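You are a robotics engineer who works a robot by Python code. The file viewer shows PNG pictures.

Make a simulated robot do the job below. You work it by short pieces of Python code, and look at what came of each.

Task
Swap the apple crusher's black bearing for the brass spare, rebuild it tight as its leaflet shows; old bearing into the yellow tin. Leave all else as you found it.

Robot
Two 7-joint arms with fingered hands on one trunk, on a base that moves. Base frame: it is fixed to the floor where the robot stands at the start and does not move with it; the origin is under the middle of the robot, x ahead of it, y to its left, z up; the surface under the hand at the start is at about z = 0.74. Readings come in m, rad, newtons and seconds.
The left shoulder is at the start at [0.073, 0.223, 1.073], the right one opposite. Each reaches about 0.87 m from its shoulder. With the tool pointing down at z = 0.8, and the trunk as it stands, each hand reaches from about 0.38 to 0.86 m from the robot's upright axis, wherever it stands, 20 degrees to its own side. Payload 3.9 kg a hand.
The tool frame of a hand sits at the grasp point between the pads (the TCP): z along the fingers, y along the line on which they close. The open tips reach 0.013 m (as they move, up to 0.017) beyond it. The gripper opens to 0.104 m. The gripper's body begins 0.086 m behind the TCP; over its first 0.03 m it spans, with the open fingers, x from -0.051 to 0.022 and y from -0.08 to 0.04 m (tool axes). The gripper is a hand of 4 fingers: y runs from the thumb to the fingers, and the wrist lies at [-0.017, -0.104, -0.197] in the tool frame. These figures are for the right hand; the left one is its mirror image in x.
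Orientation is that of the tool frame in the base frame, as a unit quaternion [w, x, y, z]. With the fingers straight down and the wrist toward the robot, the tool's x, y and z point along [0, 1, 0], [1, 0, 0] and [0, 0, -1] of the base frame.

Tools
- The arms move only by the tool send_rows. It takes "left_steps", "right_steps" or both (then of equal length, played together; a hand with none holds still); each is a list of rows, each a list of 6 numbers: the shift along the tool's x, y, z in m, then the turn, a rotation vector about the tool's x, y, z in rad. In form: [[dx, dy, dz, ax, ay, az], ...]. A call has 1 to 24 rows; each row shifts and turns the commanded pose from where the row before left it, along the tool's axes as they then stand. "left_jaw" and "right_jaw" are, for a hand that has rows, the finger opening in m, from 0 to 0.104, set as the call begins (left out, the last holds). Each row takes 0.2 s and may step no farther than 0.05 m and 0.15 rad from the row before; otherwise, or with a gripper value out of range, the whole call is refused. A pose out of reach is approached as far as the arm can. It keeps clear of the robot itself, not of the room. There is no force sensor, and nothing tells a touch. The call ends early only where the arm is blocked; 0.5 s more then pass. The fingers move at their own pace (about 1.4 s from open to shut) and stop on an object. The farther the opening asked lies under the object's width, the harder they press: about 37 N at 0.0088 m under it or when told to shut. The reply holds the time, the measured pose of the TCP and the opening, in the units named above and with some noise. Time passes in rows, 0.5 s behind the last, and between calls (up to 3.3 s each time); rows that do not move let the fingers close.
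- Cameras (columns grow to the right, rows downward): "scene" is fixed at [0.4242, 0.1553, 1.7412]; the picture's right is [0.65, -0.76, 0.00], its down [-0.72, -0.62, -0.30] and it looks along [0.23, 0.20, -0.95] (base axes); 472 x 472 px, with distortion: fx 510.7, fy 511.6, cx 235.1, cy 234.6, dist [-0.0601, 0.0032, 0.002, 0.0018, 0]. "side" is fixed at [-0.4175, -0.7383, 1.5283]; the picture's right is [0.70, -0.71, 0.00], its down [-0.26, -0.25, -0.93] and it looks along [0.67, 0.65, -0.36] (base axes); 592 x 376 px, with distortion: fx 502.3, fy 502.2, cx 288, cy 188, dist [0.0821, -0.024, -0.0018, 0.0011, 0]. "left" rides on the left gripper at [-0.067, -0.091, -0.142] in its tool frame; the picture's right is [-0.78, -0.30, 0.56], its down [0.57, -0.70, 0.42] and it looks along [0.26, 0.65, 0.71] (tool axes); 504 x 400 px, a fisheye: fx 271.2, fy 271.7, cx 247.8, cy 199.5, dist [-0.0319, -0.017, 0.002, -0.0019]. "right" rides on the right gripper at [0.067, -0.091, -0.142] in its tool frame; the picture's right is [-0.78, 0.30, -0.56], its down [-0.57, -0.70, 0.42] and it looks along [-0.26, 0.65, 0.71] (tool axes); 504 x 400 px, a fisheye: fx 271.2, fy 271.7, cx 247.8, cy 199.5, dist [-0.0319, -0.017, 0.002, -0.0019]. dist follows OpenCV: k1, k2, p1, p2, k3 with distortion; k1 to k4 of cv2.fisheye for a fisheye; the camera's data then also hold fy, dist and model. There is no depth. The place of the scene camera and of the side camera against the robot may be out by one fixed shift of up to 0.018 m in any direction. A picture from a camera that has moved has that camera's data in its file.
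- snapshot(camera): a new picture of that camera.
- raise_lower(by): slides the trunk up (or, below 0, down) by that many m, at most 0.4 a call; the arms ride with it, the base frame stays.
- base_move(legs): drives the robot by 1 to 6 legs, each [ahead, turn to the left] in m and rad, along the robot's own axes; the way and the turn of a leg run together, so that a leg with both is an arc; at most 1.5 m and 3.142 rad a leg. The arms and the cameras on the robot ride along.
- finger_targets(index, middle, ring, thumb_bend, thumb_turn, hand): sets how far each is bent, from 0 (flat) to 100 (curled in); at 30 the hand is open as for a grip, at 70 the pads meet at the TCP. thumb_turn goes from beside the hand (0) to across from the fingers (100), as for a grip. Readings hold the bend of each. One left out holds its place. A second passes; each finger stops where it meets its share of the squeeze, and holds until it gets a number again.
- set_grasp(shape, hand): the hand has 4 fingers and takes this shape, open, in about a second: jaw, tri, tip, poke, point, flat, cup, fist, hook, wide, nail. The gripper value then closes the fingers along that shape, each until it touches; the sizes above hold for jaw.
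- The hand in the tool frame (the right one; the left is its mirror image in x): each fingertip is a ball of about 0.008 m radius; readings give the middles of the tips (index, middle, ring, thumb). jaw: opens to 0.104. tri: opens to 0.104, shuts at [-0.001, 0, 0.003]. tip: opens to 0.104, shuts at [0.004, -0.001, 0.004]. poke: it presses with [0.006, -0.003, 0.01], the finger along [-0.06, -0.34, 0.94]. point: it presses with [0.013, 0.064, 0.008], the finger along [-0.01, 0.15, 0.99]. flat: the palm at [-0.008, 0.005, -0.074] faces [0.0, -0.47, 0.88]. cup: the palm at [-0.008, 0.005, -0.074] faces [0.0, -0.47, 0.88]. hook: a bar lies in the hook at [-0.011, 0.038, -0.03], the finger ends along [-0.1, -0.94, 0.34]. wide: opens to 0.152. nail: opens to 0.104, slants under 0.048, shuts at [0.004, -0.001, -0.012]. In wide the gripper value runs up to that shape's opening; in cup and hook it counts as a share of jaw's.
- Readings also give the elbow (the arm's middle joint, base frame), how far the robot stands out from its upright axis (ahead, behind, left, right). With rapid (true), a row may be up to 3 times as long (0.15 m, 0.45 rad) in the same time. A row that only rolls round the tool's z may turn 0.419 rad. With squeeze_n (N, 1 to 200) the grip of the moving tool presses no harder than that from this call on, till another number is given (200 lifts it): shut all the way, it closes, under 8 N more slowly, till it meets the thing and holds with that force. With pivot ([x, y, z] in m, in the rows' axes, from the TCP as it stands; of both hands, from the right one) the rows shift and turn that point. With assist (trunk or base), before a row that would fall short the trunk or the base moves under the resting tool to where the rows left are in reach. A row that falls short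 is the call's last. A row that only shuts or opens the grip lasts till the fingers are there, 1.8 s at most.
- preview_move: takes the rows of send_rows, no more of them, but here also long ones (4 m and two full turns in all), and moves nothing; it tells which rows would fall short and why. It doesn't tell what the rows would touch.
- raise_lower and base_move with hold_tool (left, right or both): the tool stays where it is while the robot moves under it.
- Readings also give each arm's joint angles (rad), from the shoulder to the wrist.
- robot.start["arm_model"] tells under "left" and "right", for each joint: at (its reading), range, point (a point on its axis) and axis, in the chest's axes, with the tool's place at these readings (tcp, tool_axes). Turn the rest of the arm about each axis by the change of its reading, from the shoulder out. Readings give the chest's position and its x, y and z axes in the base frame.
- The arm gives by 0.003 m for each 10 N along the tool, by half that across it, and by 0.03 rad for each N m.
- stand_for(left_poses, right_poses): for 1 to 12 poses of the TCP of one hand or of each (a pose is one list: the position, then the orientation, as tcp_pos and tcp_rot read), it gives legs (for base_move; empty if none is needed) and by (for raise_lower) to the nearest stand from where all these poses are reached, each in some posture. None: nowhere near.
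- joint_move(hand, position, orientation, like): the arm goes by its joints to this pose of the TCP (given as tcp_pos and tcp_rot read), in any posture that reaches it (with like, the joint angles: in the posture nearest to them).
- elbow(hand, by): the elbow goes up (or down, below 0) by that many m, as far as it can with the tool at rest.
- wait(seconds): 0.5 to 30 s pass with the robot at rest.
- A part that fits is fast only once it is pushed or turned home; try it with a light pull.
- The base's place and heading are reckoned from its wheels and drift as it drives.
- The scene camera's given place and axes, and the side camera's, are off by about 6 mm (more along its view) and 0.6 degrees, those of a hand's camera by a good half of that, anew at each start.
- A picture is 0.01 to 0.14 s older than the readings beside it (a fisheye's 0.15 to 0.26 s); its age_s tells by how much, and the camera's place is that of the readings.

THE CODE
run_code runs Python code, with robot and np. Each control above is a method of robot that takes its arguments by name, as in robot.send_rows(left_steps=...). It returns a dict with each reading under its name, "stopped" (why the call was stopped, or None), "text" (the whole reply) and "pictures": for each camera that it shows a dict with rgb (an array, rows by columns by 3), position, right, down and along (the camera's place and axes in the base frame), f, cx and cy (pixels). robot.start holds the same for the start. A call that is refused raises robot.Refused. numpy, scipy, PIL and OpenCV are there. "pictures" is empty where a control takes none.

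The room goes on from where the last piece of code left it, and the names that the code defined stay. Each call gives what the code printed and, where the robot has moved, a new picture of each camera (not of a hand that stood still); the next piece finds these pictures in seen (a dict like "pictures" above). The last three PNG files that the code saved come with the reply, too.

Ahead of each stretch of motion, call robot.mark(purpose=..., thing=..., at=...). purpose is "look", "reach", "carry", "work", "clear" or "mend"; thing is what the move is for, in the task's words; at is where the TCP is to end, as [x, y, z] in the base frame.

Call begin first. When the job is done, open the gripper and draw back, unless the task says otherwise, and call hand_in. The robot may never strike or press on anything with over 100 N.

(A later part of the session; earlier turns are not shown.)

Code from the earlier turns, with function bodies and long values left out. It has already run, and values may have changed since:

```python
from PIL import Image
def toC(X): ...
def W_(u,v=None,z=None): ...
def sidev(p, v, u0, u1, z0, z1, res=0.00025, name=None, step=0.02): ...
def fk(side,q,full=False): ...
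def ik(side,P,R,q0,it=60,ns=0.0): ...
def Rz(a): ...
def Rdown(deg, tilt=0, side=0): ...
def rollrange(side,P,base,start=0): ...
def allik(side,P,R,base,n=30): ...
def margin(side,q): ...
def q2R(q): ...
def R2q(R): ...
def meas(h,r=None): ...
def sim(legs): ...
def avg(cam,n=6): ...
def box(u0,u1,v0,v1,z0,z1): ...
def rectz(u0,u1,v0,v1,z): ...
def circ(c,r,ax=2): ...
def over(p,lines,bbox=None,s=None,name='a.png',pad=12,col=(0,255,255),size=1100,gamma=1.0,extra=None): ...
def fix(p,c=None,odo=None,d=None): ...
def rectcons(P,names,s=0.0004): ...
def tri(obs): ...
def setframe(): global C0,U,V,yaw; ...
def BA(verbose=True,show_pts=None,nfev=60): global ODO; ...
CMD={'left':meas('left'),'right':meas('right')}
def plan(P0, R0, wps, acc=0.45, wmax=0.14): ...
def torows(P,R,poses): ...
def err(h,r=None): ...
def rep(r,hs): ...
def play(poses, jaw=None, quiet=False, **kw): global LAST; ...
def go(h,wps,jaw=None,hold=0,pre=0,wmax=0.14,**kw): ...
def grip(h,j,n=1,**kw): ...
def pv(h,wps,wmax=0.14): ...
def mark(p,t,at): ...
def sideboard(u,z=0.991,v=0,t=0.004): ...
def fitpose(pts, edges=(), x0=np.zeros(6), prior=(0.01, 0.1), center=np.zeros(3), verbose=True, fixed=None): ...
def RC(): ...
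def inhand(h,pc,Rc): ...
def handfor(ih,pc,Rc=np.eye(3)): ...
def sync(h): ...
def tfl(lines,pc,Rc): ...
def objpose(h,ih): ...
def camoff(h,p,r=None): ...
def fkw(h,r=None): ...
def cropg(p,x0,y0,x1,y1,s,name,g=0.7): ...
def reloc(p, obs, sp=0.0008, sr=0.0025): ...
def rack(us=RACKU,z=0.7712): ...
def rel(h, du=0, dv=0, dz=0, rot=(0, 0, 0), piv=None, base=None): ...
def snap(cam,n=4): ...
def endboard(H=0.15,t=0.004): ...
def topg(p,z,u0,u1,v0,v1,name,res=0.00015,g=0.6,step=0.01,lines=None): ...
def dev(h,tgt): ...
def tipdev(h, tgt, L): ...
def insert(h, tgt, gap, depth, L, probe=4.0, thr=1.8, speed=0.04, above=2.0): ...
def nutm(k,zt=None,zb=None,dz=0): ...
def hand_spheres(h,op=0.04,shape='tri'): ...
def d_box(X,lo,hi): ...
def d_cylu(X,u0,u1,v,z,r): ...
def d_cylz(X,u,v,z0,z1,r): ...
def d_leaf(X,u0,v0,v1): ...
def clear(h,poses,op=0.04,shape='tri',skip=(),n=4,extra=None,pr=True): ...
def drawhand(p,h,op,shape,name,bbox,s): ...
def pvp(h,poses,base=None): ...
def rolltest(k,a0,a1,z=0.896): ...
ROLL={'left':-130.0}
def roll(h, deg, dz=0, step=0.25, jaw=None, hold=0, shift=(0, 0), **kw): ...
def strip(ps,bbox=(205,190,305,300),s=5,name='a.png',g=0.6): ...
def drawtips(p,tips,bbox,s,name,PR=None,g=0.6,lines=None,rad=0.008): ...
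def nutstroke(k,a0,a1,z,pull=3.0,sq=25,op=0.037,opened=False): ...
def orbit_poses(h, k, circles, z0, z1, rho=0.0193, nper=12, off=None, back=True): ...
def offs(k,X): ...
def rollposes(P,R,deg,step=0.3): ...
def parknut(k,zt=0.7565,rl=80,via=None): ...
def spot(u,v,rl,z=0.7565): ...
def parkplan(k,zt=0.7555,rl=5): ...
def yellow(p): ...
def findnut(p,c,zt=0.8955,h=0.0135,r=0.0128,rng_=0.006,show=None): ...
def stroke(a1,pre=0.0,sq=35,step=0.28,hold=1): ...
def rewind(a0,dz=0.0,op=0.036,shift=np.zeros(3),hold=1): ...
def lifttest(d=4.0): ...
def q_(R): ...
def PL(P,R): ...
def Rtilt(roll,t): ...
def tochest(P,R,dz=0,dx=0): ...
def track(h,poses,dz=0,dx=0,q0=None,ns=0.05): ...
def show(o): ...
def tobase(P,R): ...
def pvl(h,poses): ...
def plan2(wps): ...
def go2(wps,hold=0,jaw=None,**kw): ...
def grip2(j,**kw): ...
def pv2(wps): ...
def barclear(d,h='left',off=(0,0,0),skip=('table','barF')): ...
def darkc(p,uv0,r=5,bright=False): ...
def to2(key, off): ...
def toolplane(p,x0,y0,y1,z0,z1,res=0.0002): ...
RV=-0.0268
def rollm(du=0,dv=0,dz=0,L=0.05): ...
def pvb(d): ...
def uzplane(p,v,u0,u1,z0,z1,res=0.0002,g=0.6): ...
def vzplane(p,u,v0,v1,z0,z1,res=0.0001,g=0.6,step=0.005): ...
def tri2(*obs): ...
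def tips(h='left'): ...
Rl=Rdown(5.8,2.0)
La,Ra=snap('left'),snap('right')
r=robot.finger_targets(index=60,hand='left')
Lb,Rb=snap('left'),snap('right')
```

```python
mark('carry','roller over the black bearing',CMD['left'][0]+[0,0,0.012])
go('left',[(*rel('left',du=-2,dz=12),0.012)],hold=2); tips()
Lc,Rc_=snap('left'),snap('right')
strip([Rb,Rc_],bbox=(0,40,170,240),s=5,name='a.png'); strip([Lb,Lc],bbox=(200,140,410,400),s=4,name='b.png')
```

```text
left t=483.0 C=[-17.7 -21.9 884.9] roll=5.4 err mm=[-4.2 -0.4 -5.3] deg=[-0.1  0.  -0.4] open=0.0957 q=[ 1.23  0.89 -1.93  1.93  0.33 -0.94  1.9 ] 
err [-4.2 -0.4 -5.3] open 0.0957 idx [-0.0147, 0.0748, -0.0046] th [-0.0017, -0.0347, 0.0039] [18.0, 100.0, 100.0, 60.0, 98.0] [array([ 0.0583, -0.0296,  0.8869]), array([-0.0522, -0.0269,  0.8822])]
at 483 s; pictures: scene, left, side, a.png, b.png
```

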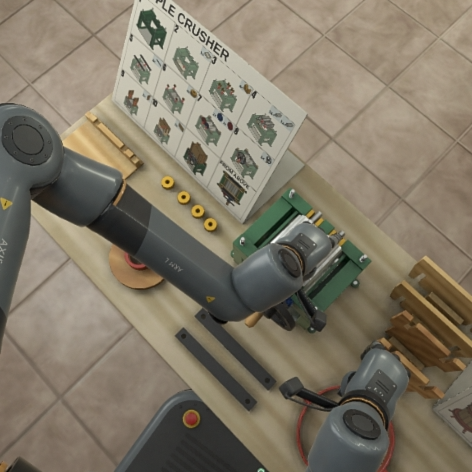

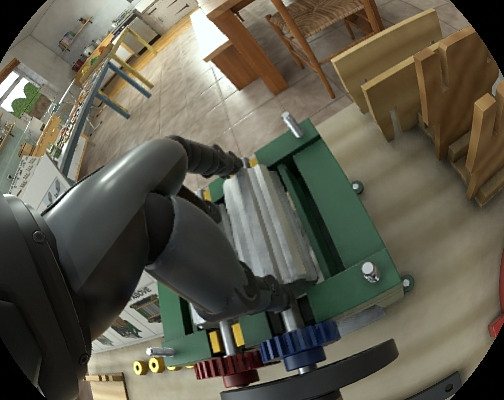

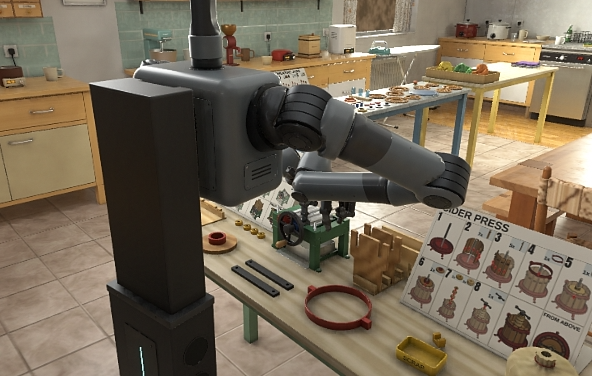

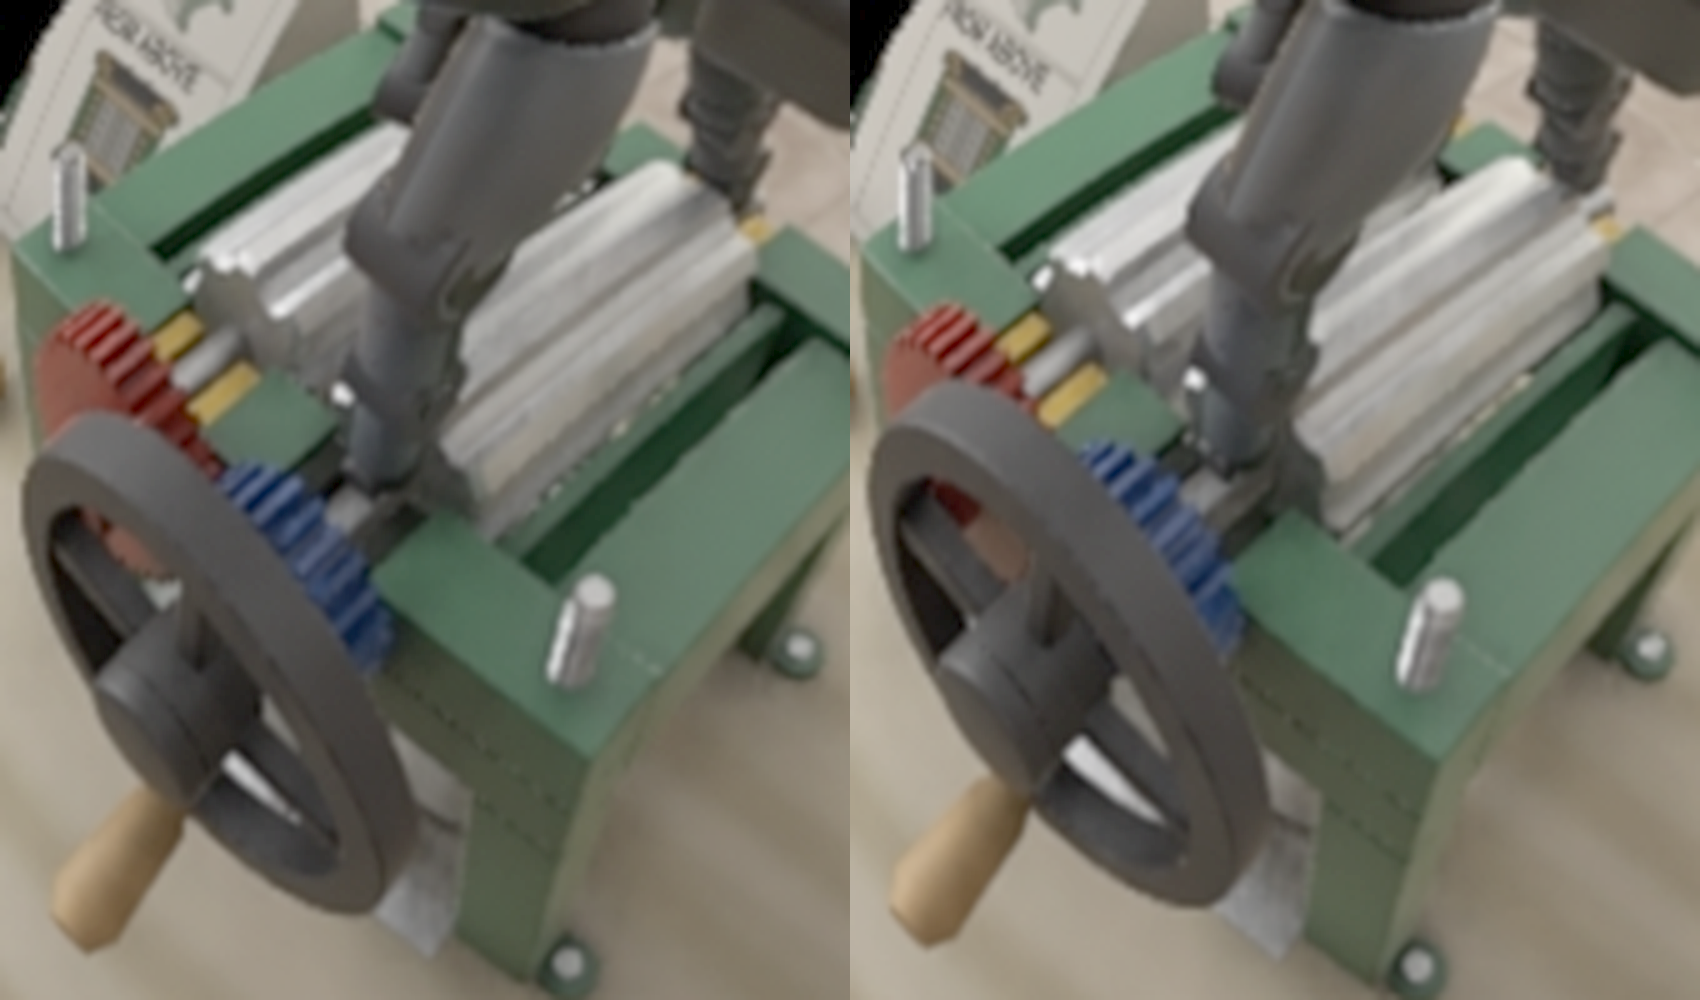

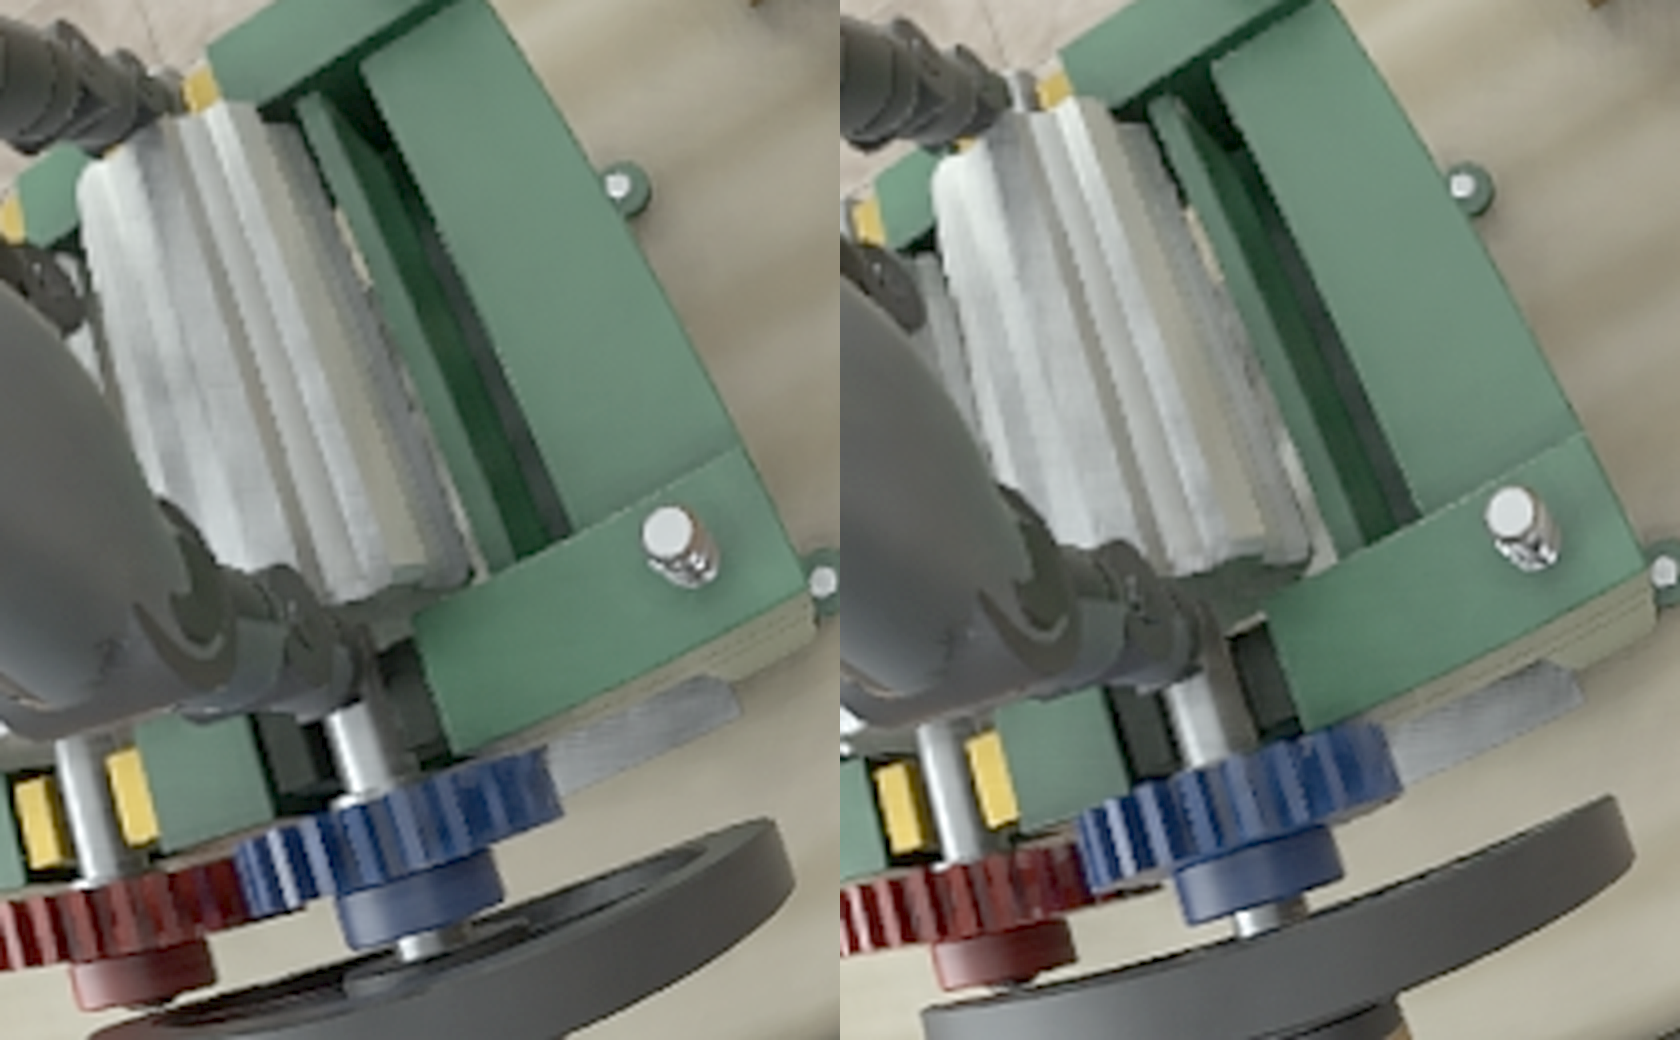

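```python
mark('mend','roller over the black bearing',W_(-0.0035,-0.0213,0.8785))
go('left',[(*rel('left',dz=-9.5),0.015)],quiet=True); tips()
r=robot.finger_targets(index=19,thumb_bend=38,hand='left'); LAST=r; tips()
Rl=Rdown(5.8,1.0)
go('left',[(W_(-0.0045,-0.0208,0.8800),Rl,0.02,0.001),(W_(-0.0030,-0.0208,0.8782),Rl,0.01)],quiet=True); tips()
La,Ra=snap('left'),snap('right')
r=robot.finger_targets(thumb_bend=58,hand='left'); LAST=r; tips()
r=robot.finger_targets(index=55,hand='left'); LAST=r; tips()
Lb,Rb=snap('left'),snap('right')
strip([Ra,Rb],bbox=(0,40,170,240),s=5,name='a.png'); strip([La,Lb],bbox=(200,140,410,400),s=4,name='b.png')
```

```text
err [-4.3  0.6  1.4] open 0.096 idx [-0.0147, 0.0748, -0.0046] th [-0.0017, -0.0347, 0.0039] [17.0, 100.0, 100.0, 60.0, 98.0] [array([ 0.0581, -0.0285,  0.8857]), array([-0.0522, -0.0259,  0.8787])]
err [ 0.2 -1.7 -1.1] open 0.1104 idx [-0.0143, 0.074, -0.0032] th [0.0005, -0.0508, 0.0016] [19.0, 100.0, 100.0, 38.0, 98.0] [array([ 0.0618, -0.0301,  0.8801]), array([-0.0639, -0.0277,  0.8799])]
err [-2.2 -1.8  0.1] open 0.1092 idx [-0.0143, 0.074, -0.0032] th [-0.0017, -0.051, 0.0031] [19.0, 100.0, 100.0, 41.0, 99.0] [array([ 0.0699, -0.0299,  0.8796]), array([-0.0559, -0.0291,  0.8766])]
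err [-6.5 -1.   0. ] open 0.1045 idx [-0.0143, 0.074, -0.0032] th [-0.0004, -0.0454, 0.003] [19.0, 100.0, 100.0, 55.0, 99.0] [array([ 0.0656, -0.0293,  0.8793]), array([-0.0547, -0.0264,  0.8766])]
err [-4.4 -1.1  1.3] open 0.0981 idx [-0.013, 0.0635, 0.0] th [-0.0001, -0.0484, 0.0033] [27.0, 100.0, 100.0, 46.0, 98.0] [array([ 0.0571, -0.0289,  0.8783]), array([-0.0556, -0.0265,  0.8772])]
at 489 s; pictures: scene, left, side, a.png, b.png
```

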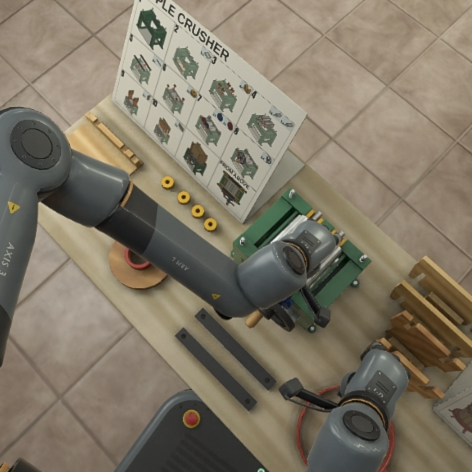

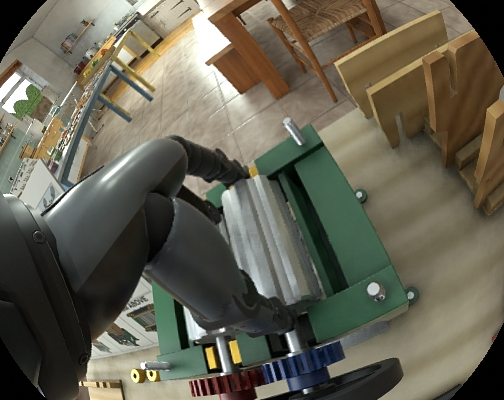

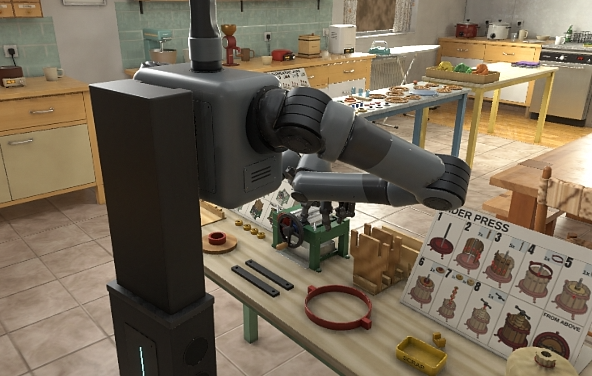

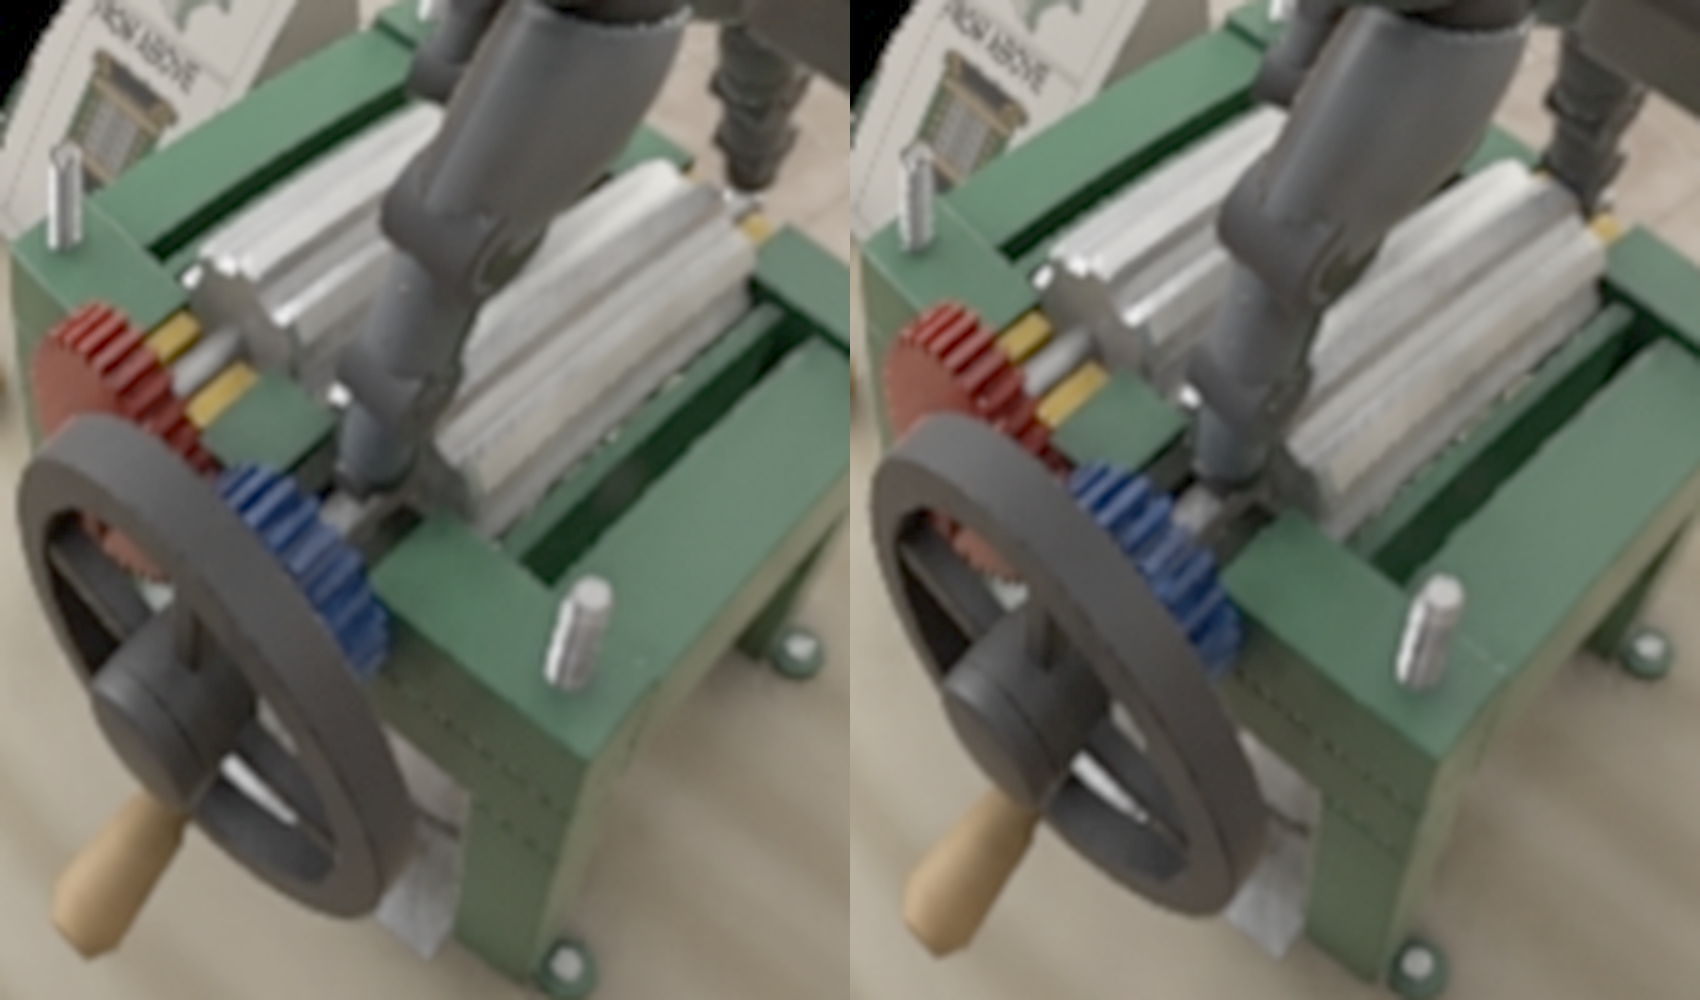

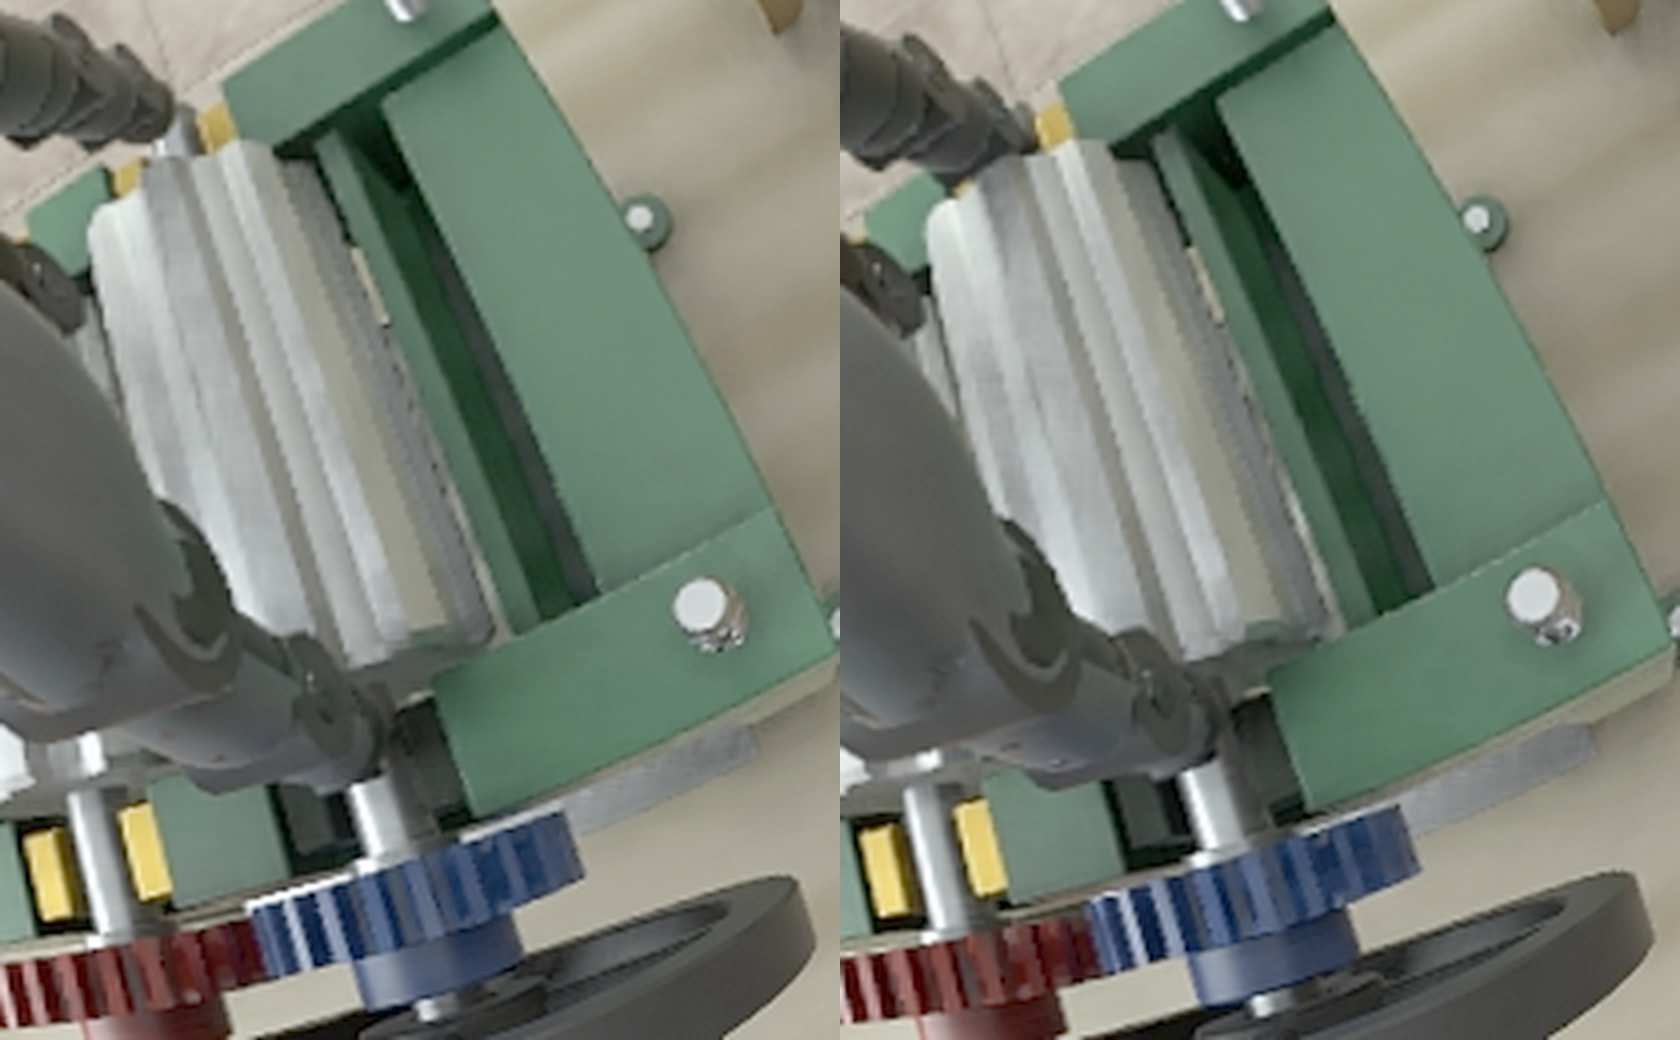

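```python
go('left',[(*rel('left',du=-5.5),0.015)],quiet=True); tips()
Lb,Rb=snap('left'),snap('right'); ROLG=(CMD['left'],meas('left'))
mark('carry','roller over the black bearing',W_(-0.008,0.08,0.905))
go('left',[(*rel('left',dz=12),0.012)],hold=2); tips()
Lc,Rc_=snap('left'),snap('right')
strip([Rb,Rc_],bbox=(0,40,170,240),s=5,name='a.png'); strip([Lb,Lc],bbox=(200,140,410,400),s=4,name='b.png')
```

```text
err [ 0.5 -1.5  1.2] open 0.0982 idx [-0.0134, 0.0661, 0.0] th [-0.0009, -0.0475, 0.0029] [26.0, 100.0, 100.0, 45.0, 98.0] [array([ 0.059 , -0.0293,  0.8778]), array([-0.0553, -0.0278,  0.8777])]
left t=491.1 C=[ -9.1 -20.8 885.9] roll=5.7 err mm=[-0.6 -0.  -4.3] deg=[-0.   0.1 -0.1] open=0.0971 q=[ 1.25  0.89 -1.94  1.92  0.33 -0.93  1.9 ] 
err [-0.6 -0.  -4.3] open 0.0971 idx [-0.0127, 0.0656, 0.0] th [-0.001, -0.046, 0.0033] [26.0, 100.0, 100.0, 43.0, 98.0] [array([ 0.0575, -0.027 ,  0.8846]), array([-0.0548, -0.0264,  0.8835])]
at 491 s; pictures: scene, left, side, a.png, b.png
```

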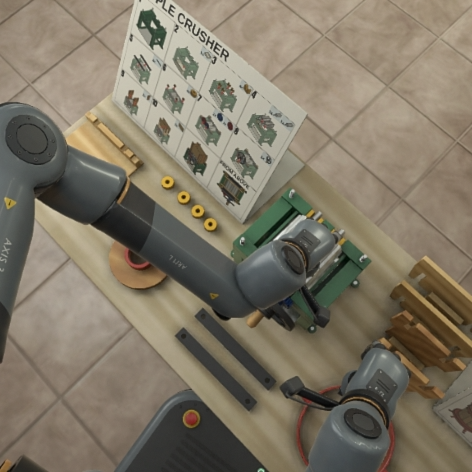

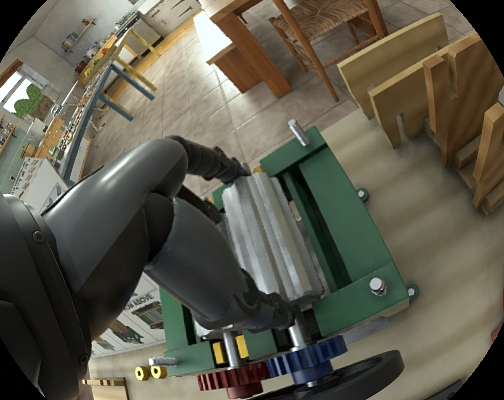

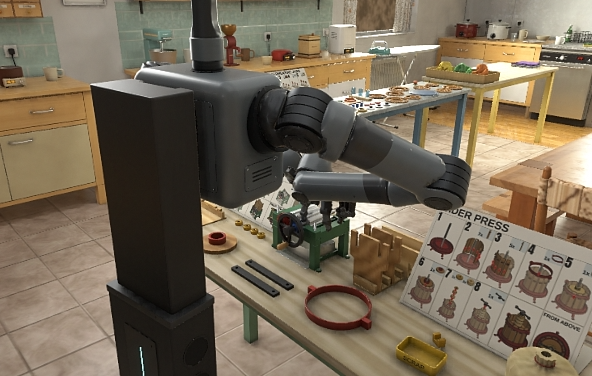

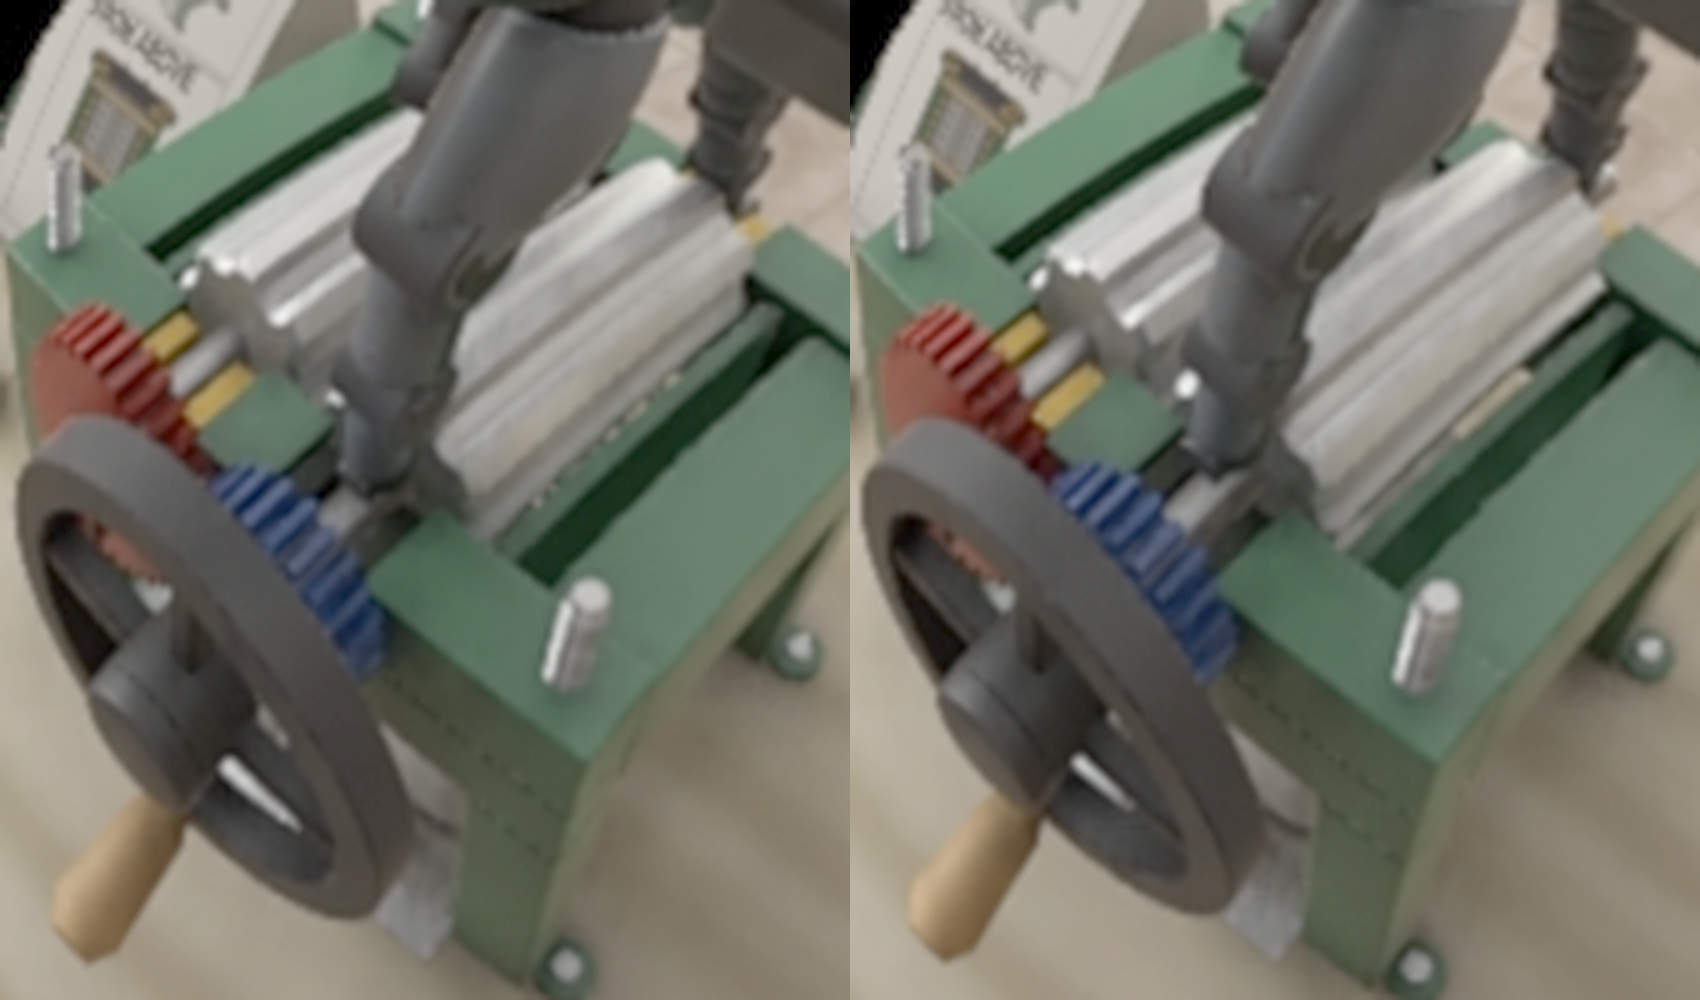

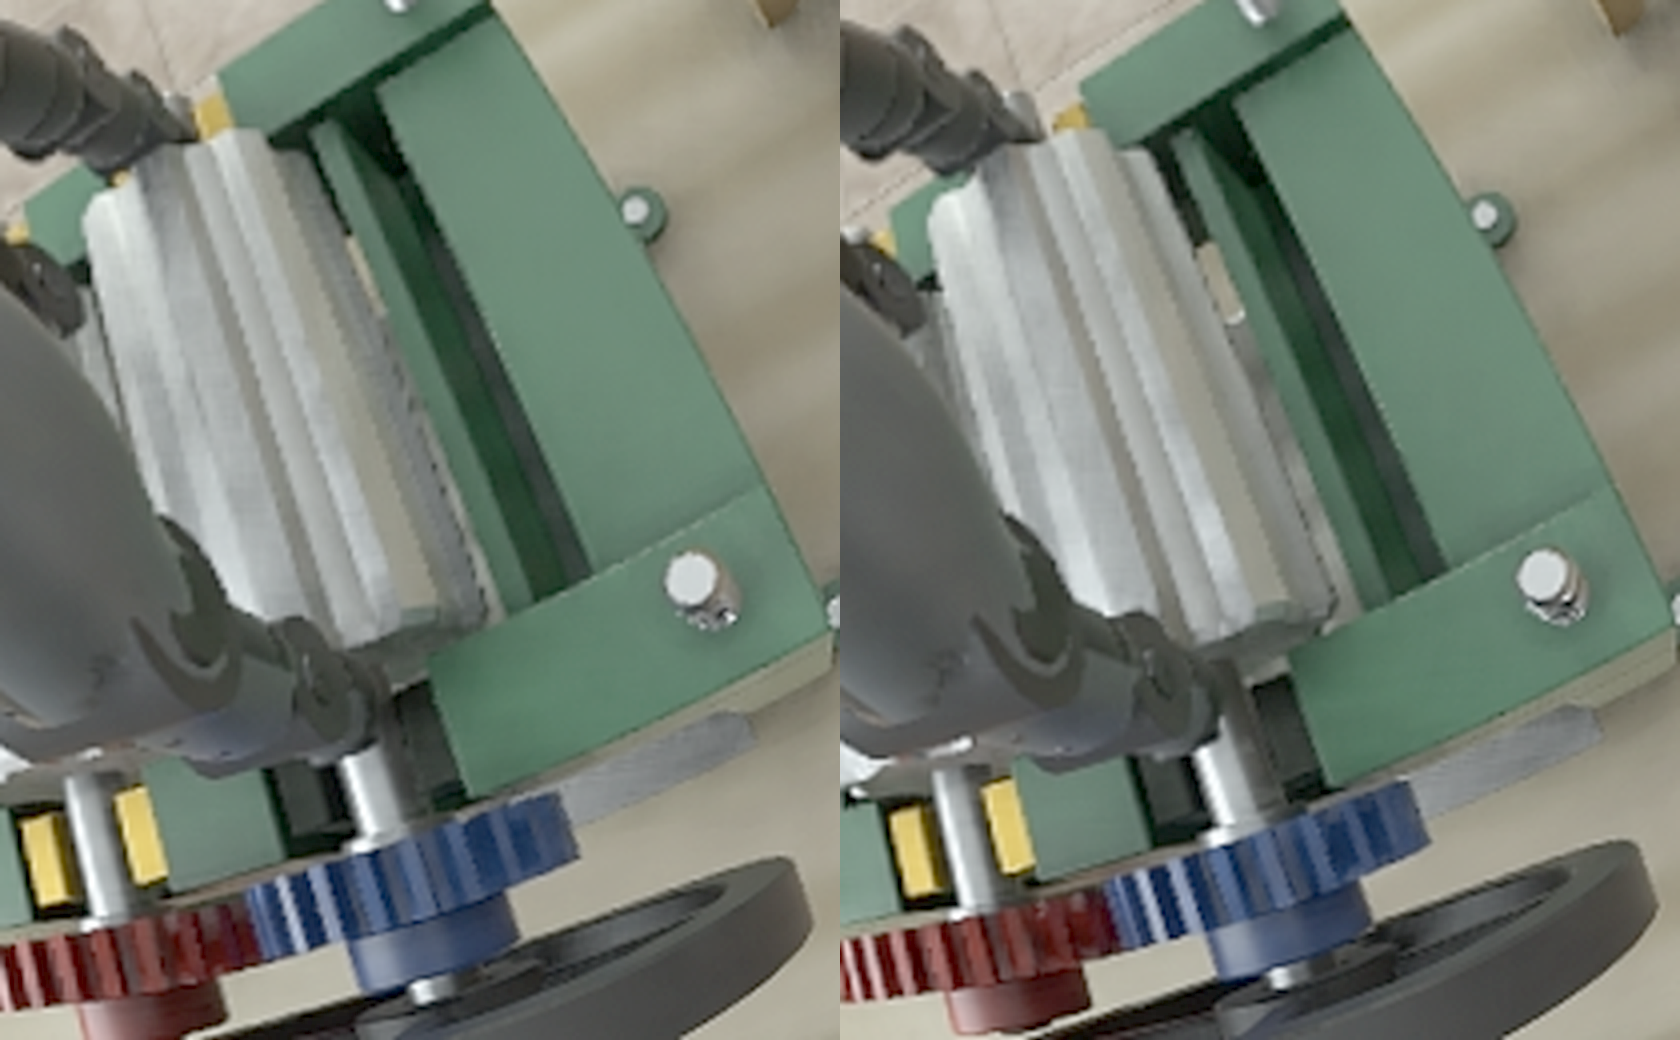

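```python
mark('mend','roller over the black bearing',W_(-0.036,-0.024,0.91))
go('left',[(*rel('left',dz=-9.5),0.015)],quiet=True); tips()
r=robot.finger_targets(index=18,thumb_bend=34,hand='left'); LAST=r; tips()
c=toC(CMD['left'][0])
w=[(W_(c[0],c[1],0.925),None,0.08,0.01),(W_(-0.025,-0.022,0.945),Rdown(-45),0.1,0.02),(W_(-0.036,-0.023,0.925),Rdown(-90),0.08)]
ps=plan(*CMD['left'],w); clear('left',ps[3:],0.112,skip=['table']); r=pv('left',w)
```

```text
err [0.6 0.2 0.5] open 0.0972 idx [-0.0127, 0.0656, 0.0] th [-0.001, -0.046, 0.0033] [27.0, 100.0, 100.0, 43.0, 98.0] [array([ 0.0586, -0.0269,  0.8799]), array([-0.0536, -0.026 ,  0.8788])]
err [ 0.3 -1.2  0. ] open 0.119 idx [-0.0143, 0.0764, -0.0058] th [0.0, -0.0568, 0.002] [17.0, 100.0, 100.0, 36.0, 98.0] [array([ 0.0694, -0.0287,  0.8849]), array([-0.0647, -0.0277,  0.8799])]
clear: wheel 22mm(row 0, z3) | rollL 25mm(row 11, z3) | rollR 26mm(row 0, z4) | blue 31mm(row 0, z3)
15 rows: every row is in reach
left fingertips at the last pose, as now bent (base frame): [[0.613, 0.123, 0.93], [0.644, 0.199, 0.981], [0.663, 0.199, 0.989], [0.638, 0.255, 0.922]]
at 493 s; pictures: scene, left, side
```

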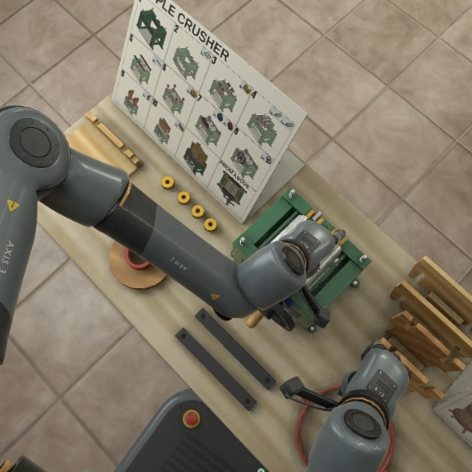

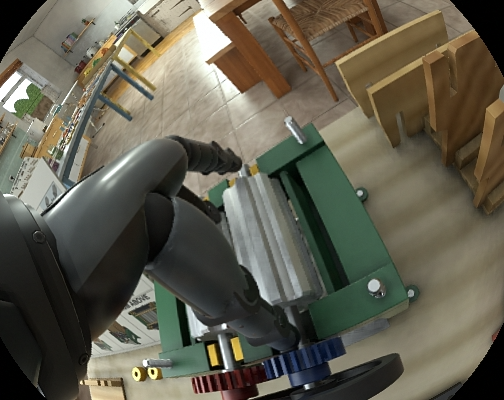

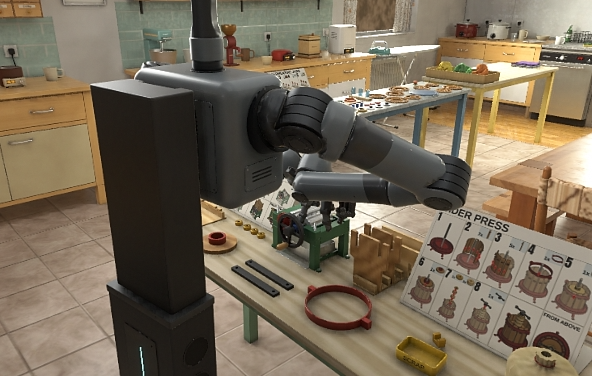

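```python
mark('reach','roller over the black bearing',W_(-0.036,-0.024,0.878))
go('left',w,wmax=0.2,rapid=True); ROLL['left']=-90
r=robot.set_grasp(shape='tri',hand='left'); LAST=r; tips()
Lf,Rf=snap('left',8),snap('right',8)
Image.fromarray(vzplane(Lf,-0.049,-0.065,0.06,0.84,0.90)).save('a.png')
Image.fromarray(vzplane(Rf,-0.049,-0.065,0.06,0.84,0.90)).save('b.png')
over(Lf,circ([-0.049,RV,0.863],0.0235,0)+circ([-0.049,-RV,0.863],0.0235,0),pad=50,name='c.png',gamma=0.6)
```

```text
left t=496.3 C=[-34.5 -22.5 923.1] roll=-90.2 err mm=[ 1.5  0.5 -1.9] deg=[ 0.2  0.  -0.2] open=0.1172 q=[ 1.66  0.83 -2.4   1.58  0.11  0.56  1.02] 
err [ 1.6  0.5 -1.4] open 0.0997 idx [-0.0119, 0.0601, 0.0011] th [-0.0002, -0.06, 0.001] [30.0, 33.0, 96.0, 31.0, 98.0] [array([-0.0465, -0.0825,  0.9224]), array([-0.0344,  0.0375,  0.9227])]
c.png left cv(238,185,5)
at 497 s; pictures: scene, left, side, a.png, b.png, c.png
```

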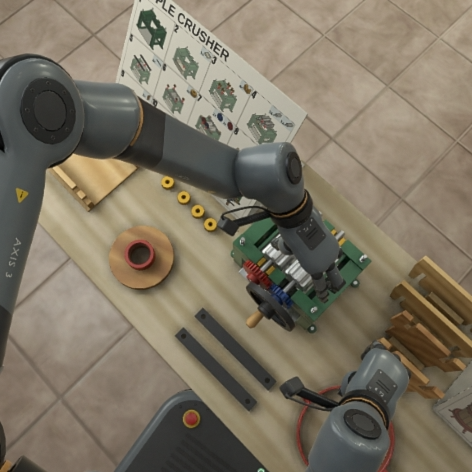

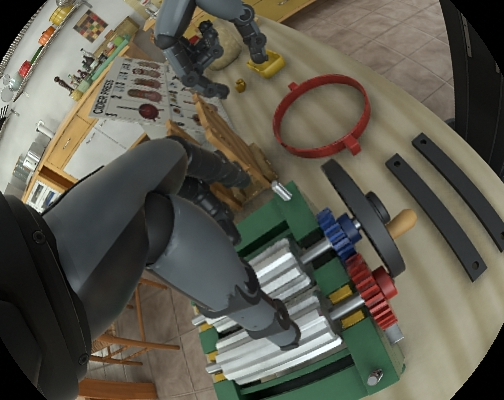

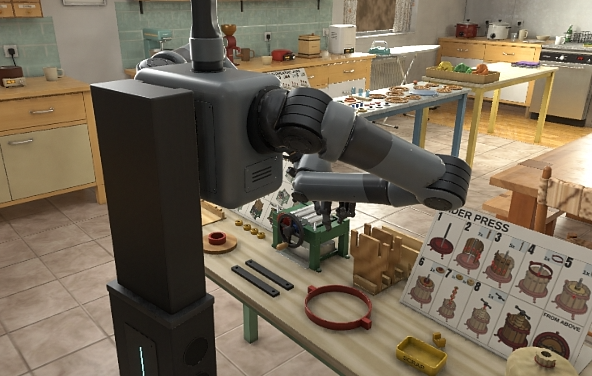

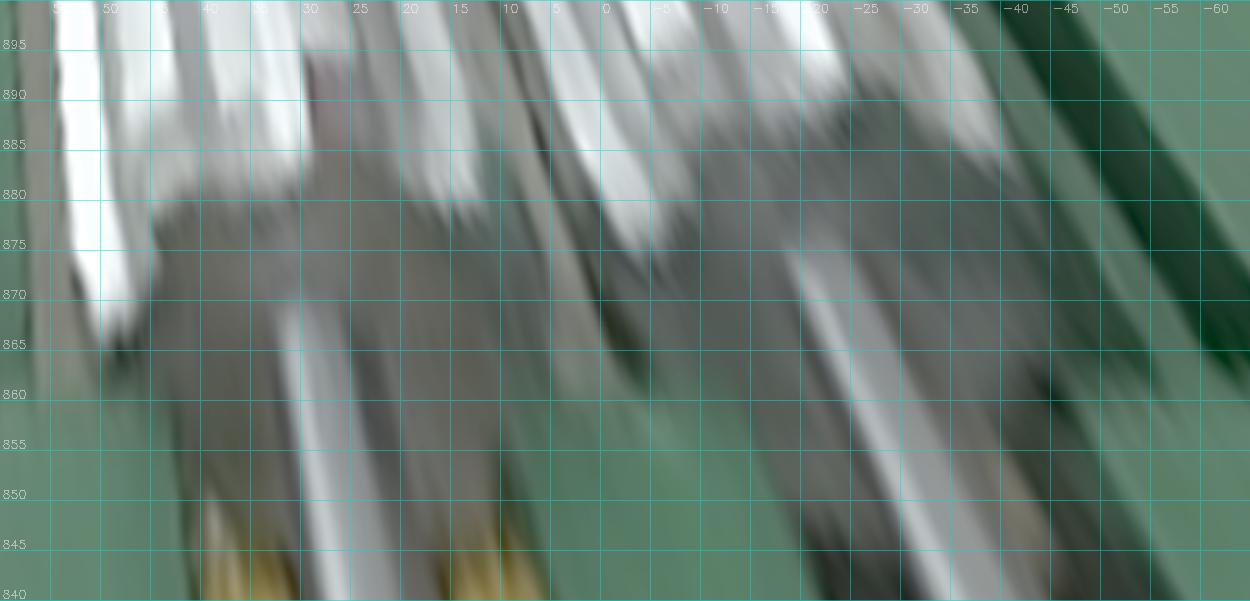

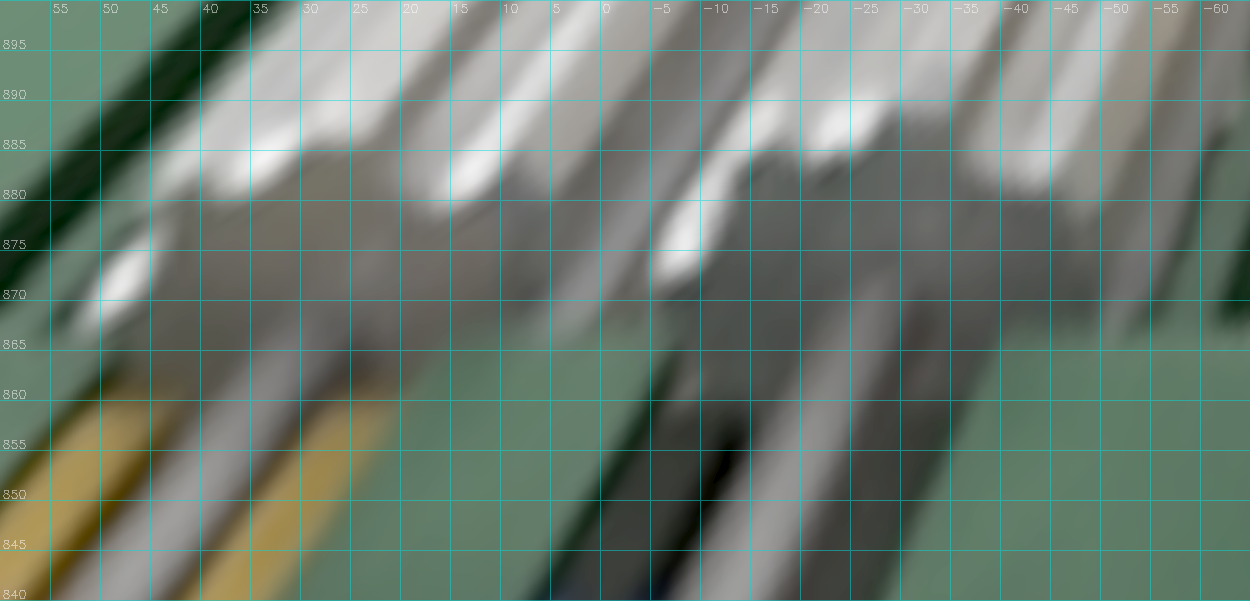

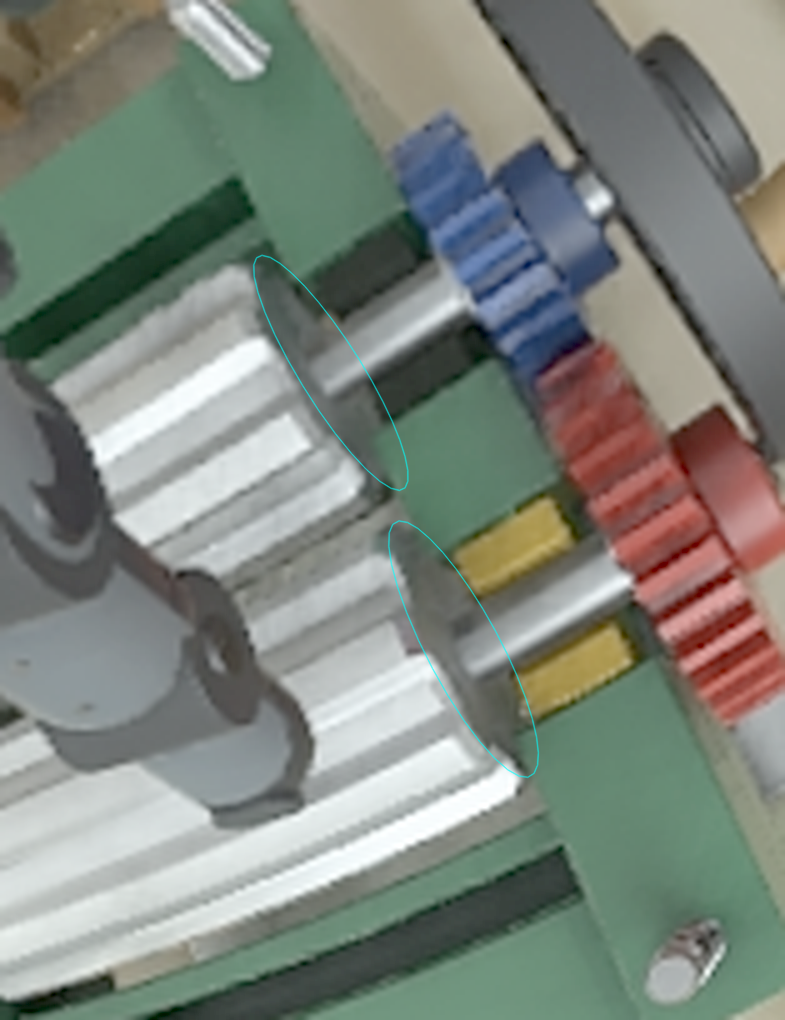

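```python
def flute(u,v,z,ph,ro=0.0235,ri=0.0195,w=0.0035):
    pts=[]
    for k in range(8):
        a=np.radians(ph+45*k); e=np.array([np.sin(a),np.cos(a)]); t=np.array([np.cos(a),-np.sin(a)])
        for p in (e*ri-t*w*1.3,e*ro-t*w,e*ro+t*w,e*ri+t*w*1.3): pts.append([u,v+p[0],z+p[1]])
    return [np.array(pts+pts[:1])]
L=flute(-0.0465,RV,0.863,-6)+flute(-0.049,-RV,0.863,-2)+flute(0.0515,RV,0.863,-6)+flute(0.049,-RV,0.863,-2)
wall=[np.linspace([-0.052,vv,0.865],[0.052,vv,0.865],10) for vv in (-0.055,-0.060,-0.070,-0.098)]
over(Lf,L[:2],extra=wall,bbox=(255,215,355,345),name='a.png',gamma=0.8)
over(Rf,L[:2],extra=wall,bbox=(25,75,165,175),name='b.png',gamma=0.8)
over(La,L[:1]+L[2:3],extra=wall,bbox=(215,140,385,330),name='c.png',gamma=0.8)
```

```text
a.png left cv(255,215,8)
b.png right cv(25,75,7)
c.png left cv(215,140,5)
at 497 s; pictures: a.png, b.png, c.png
```

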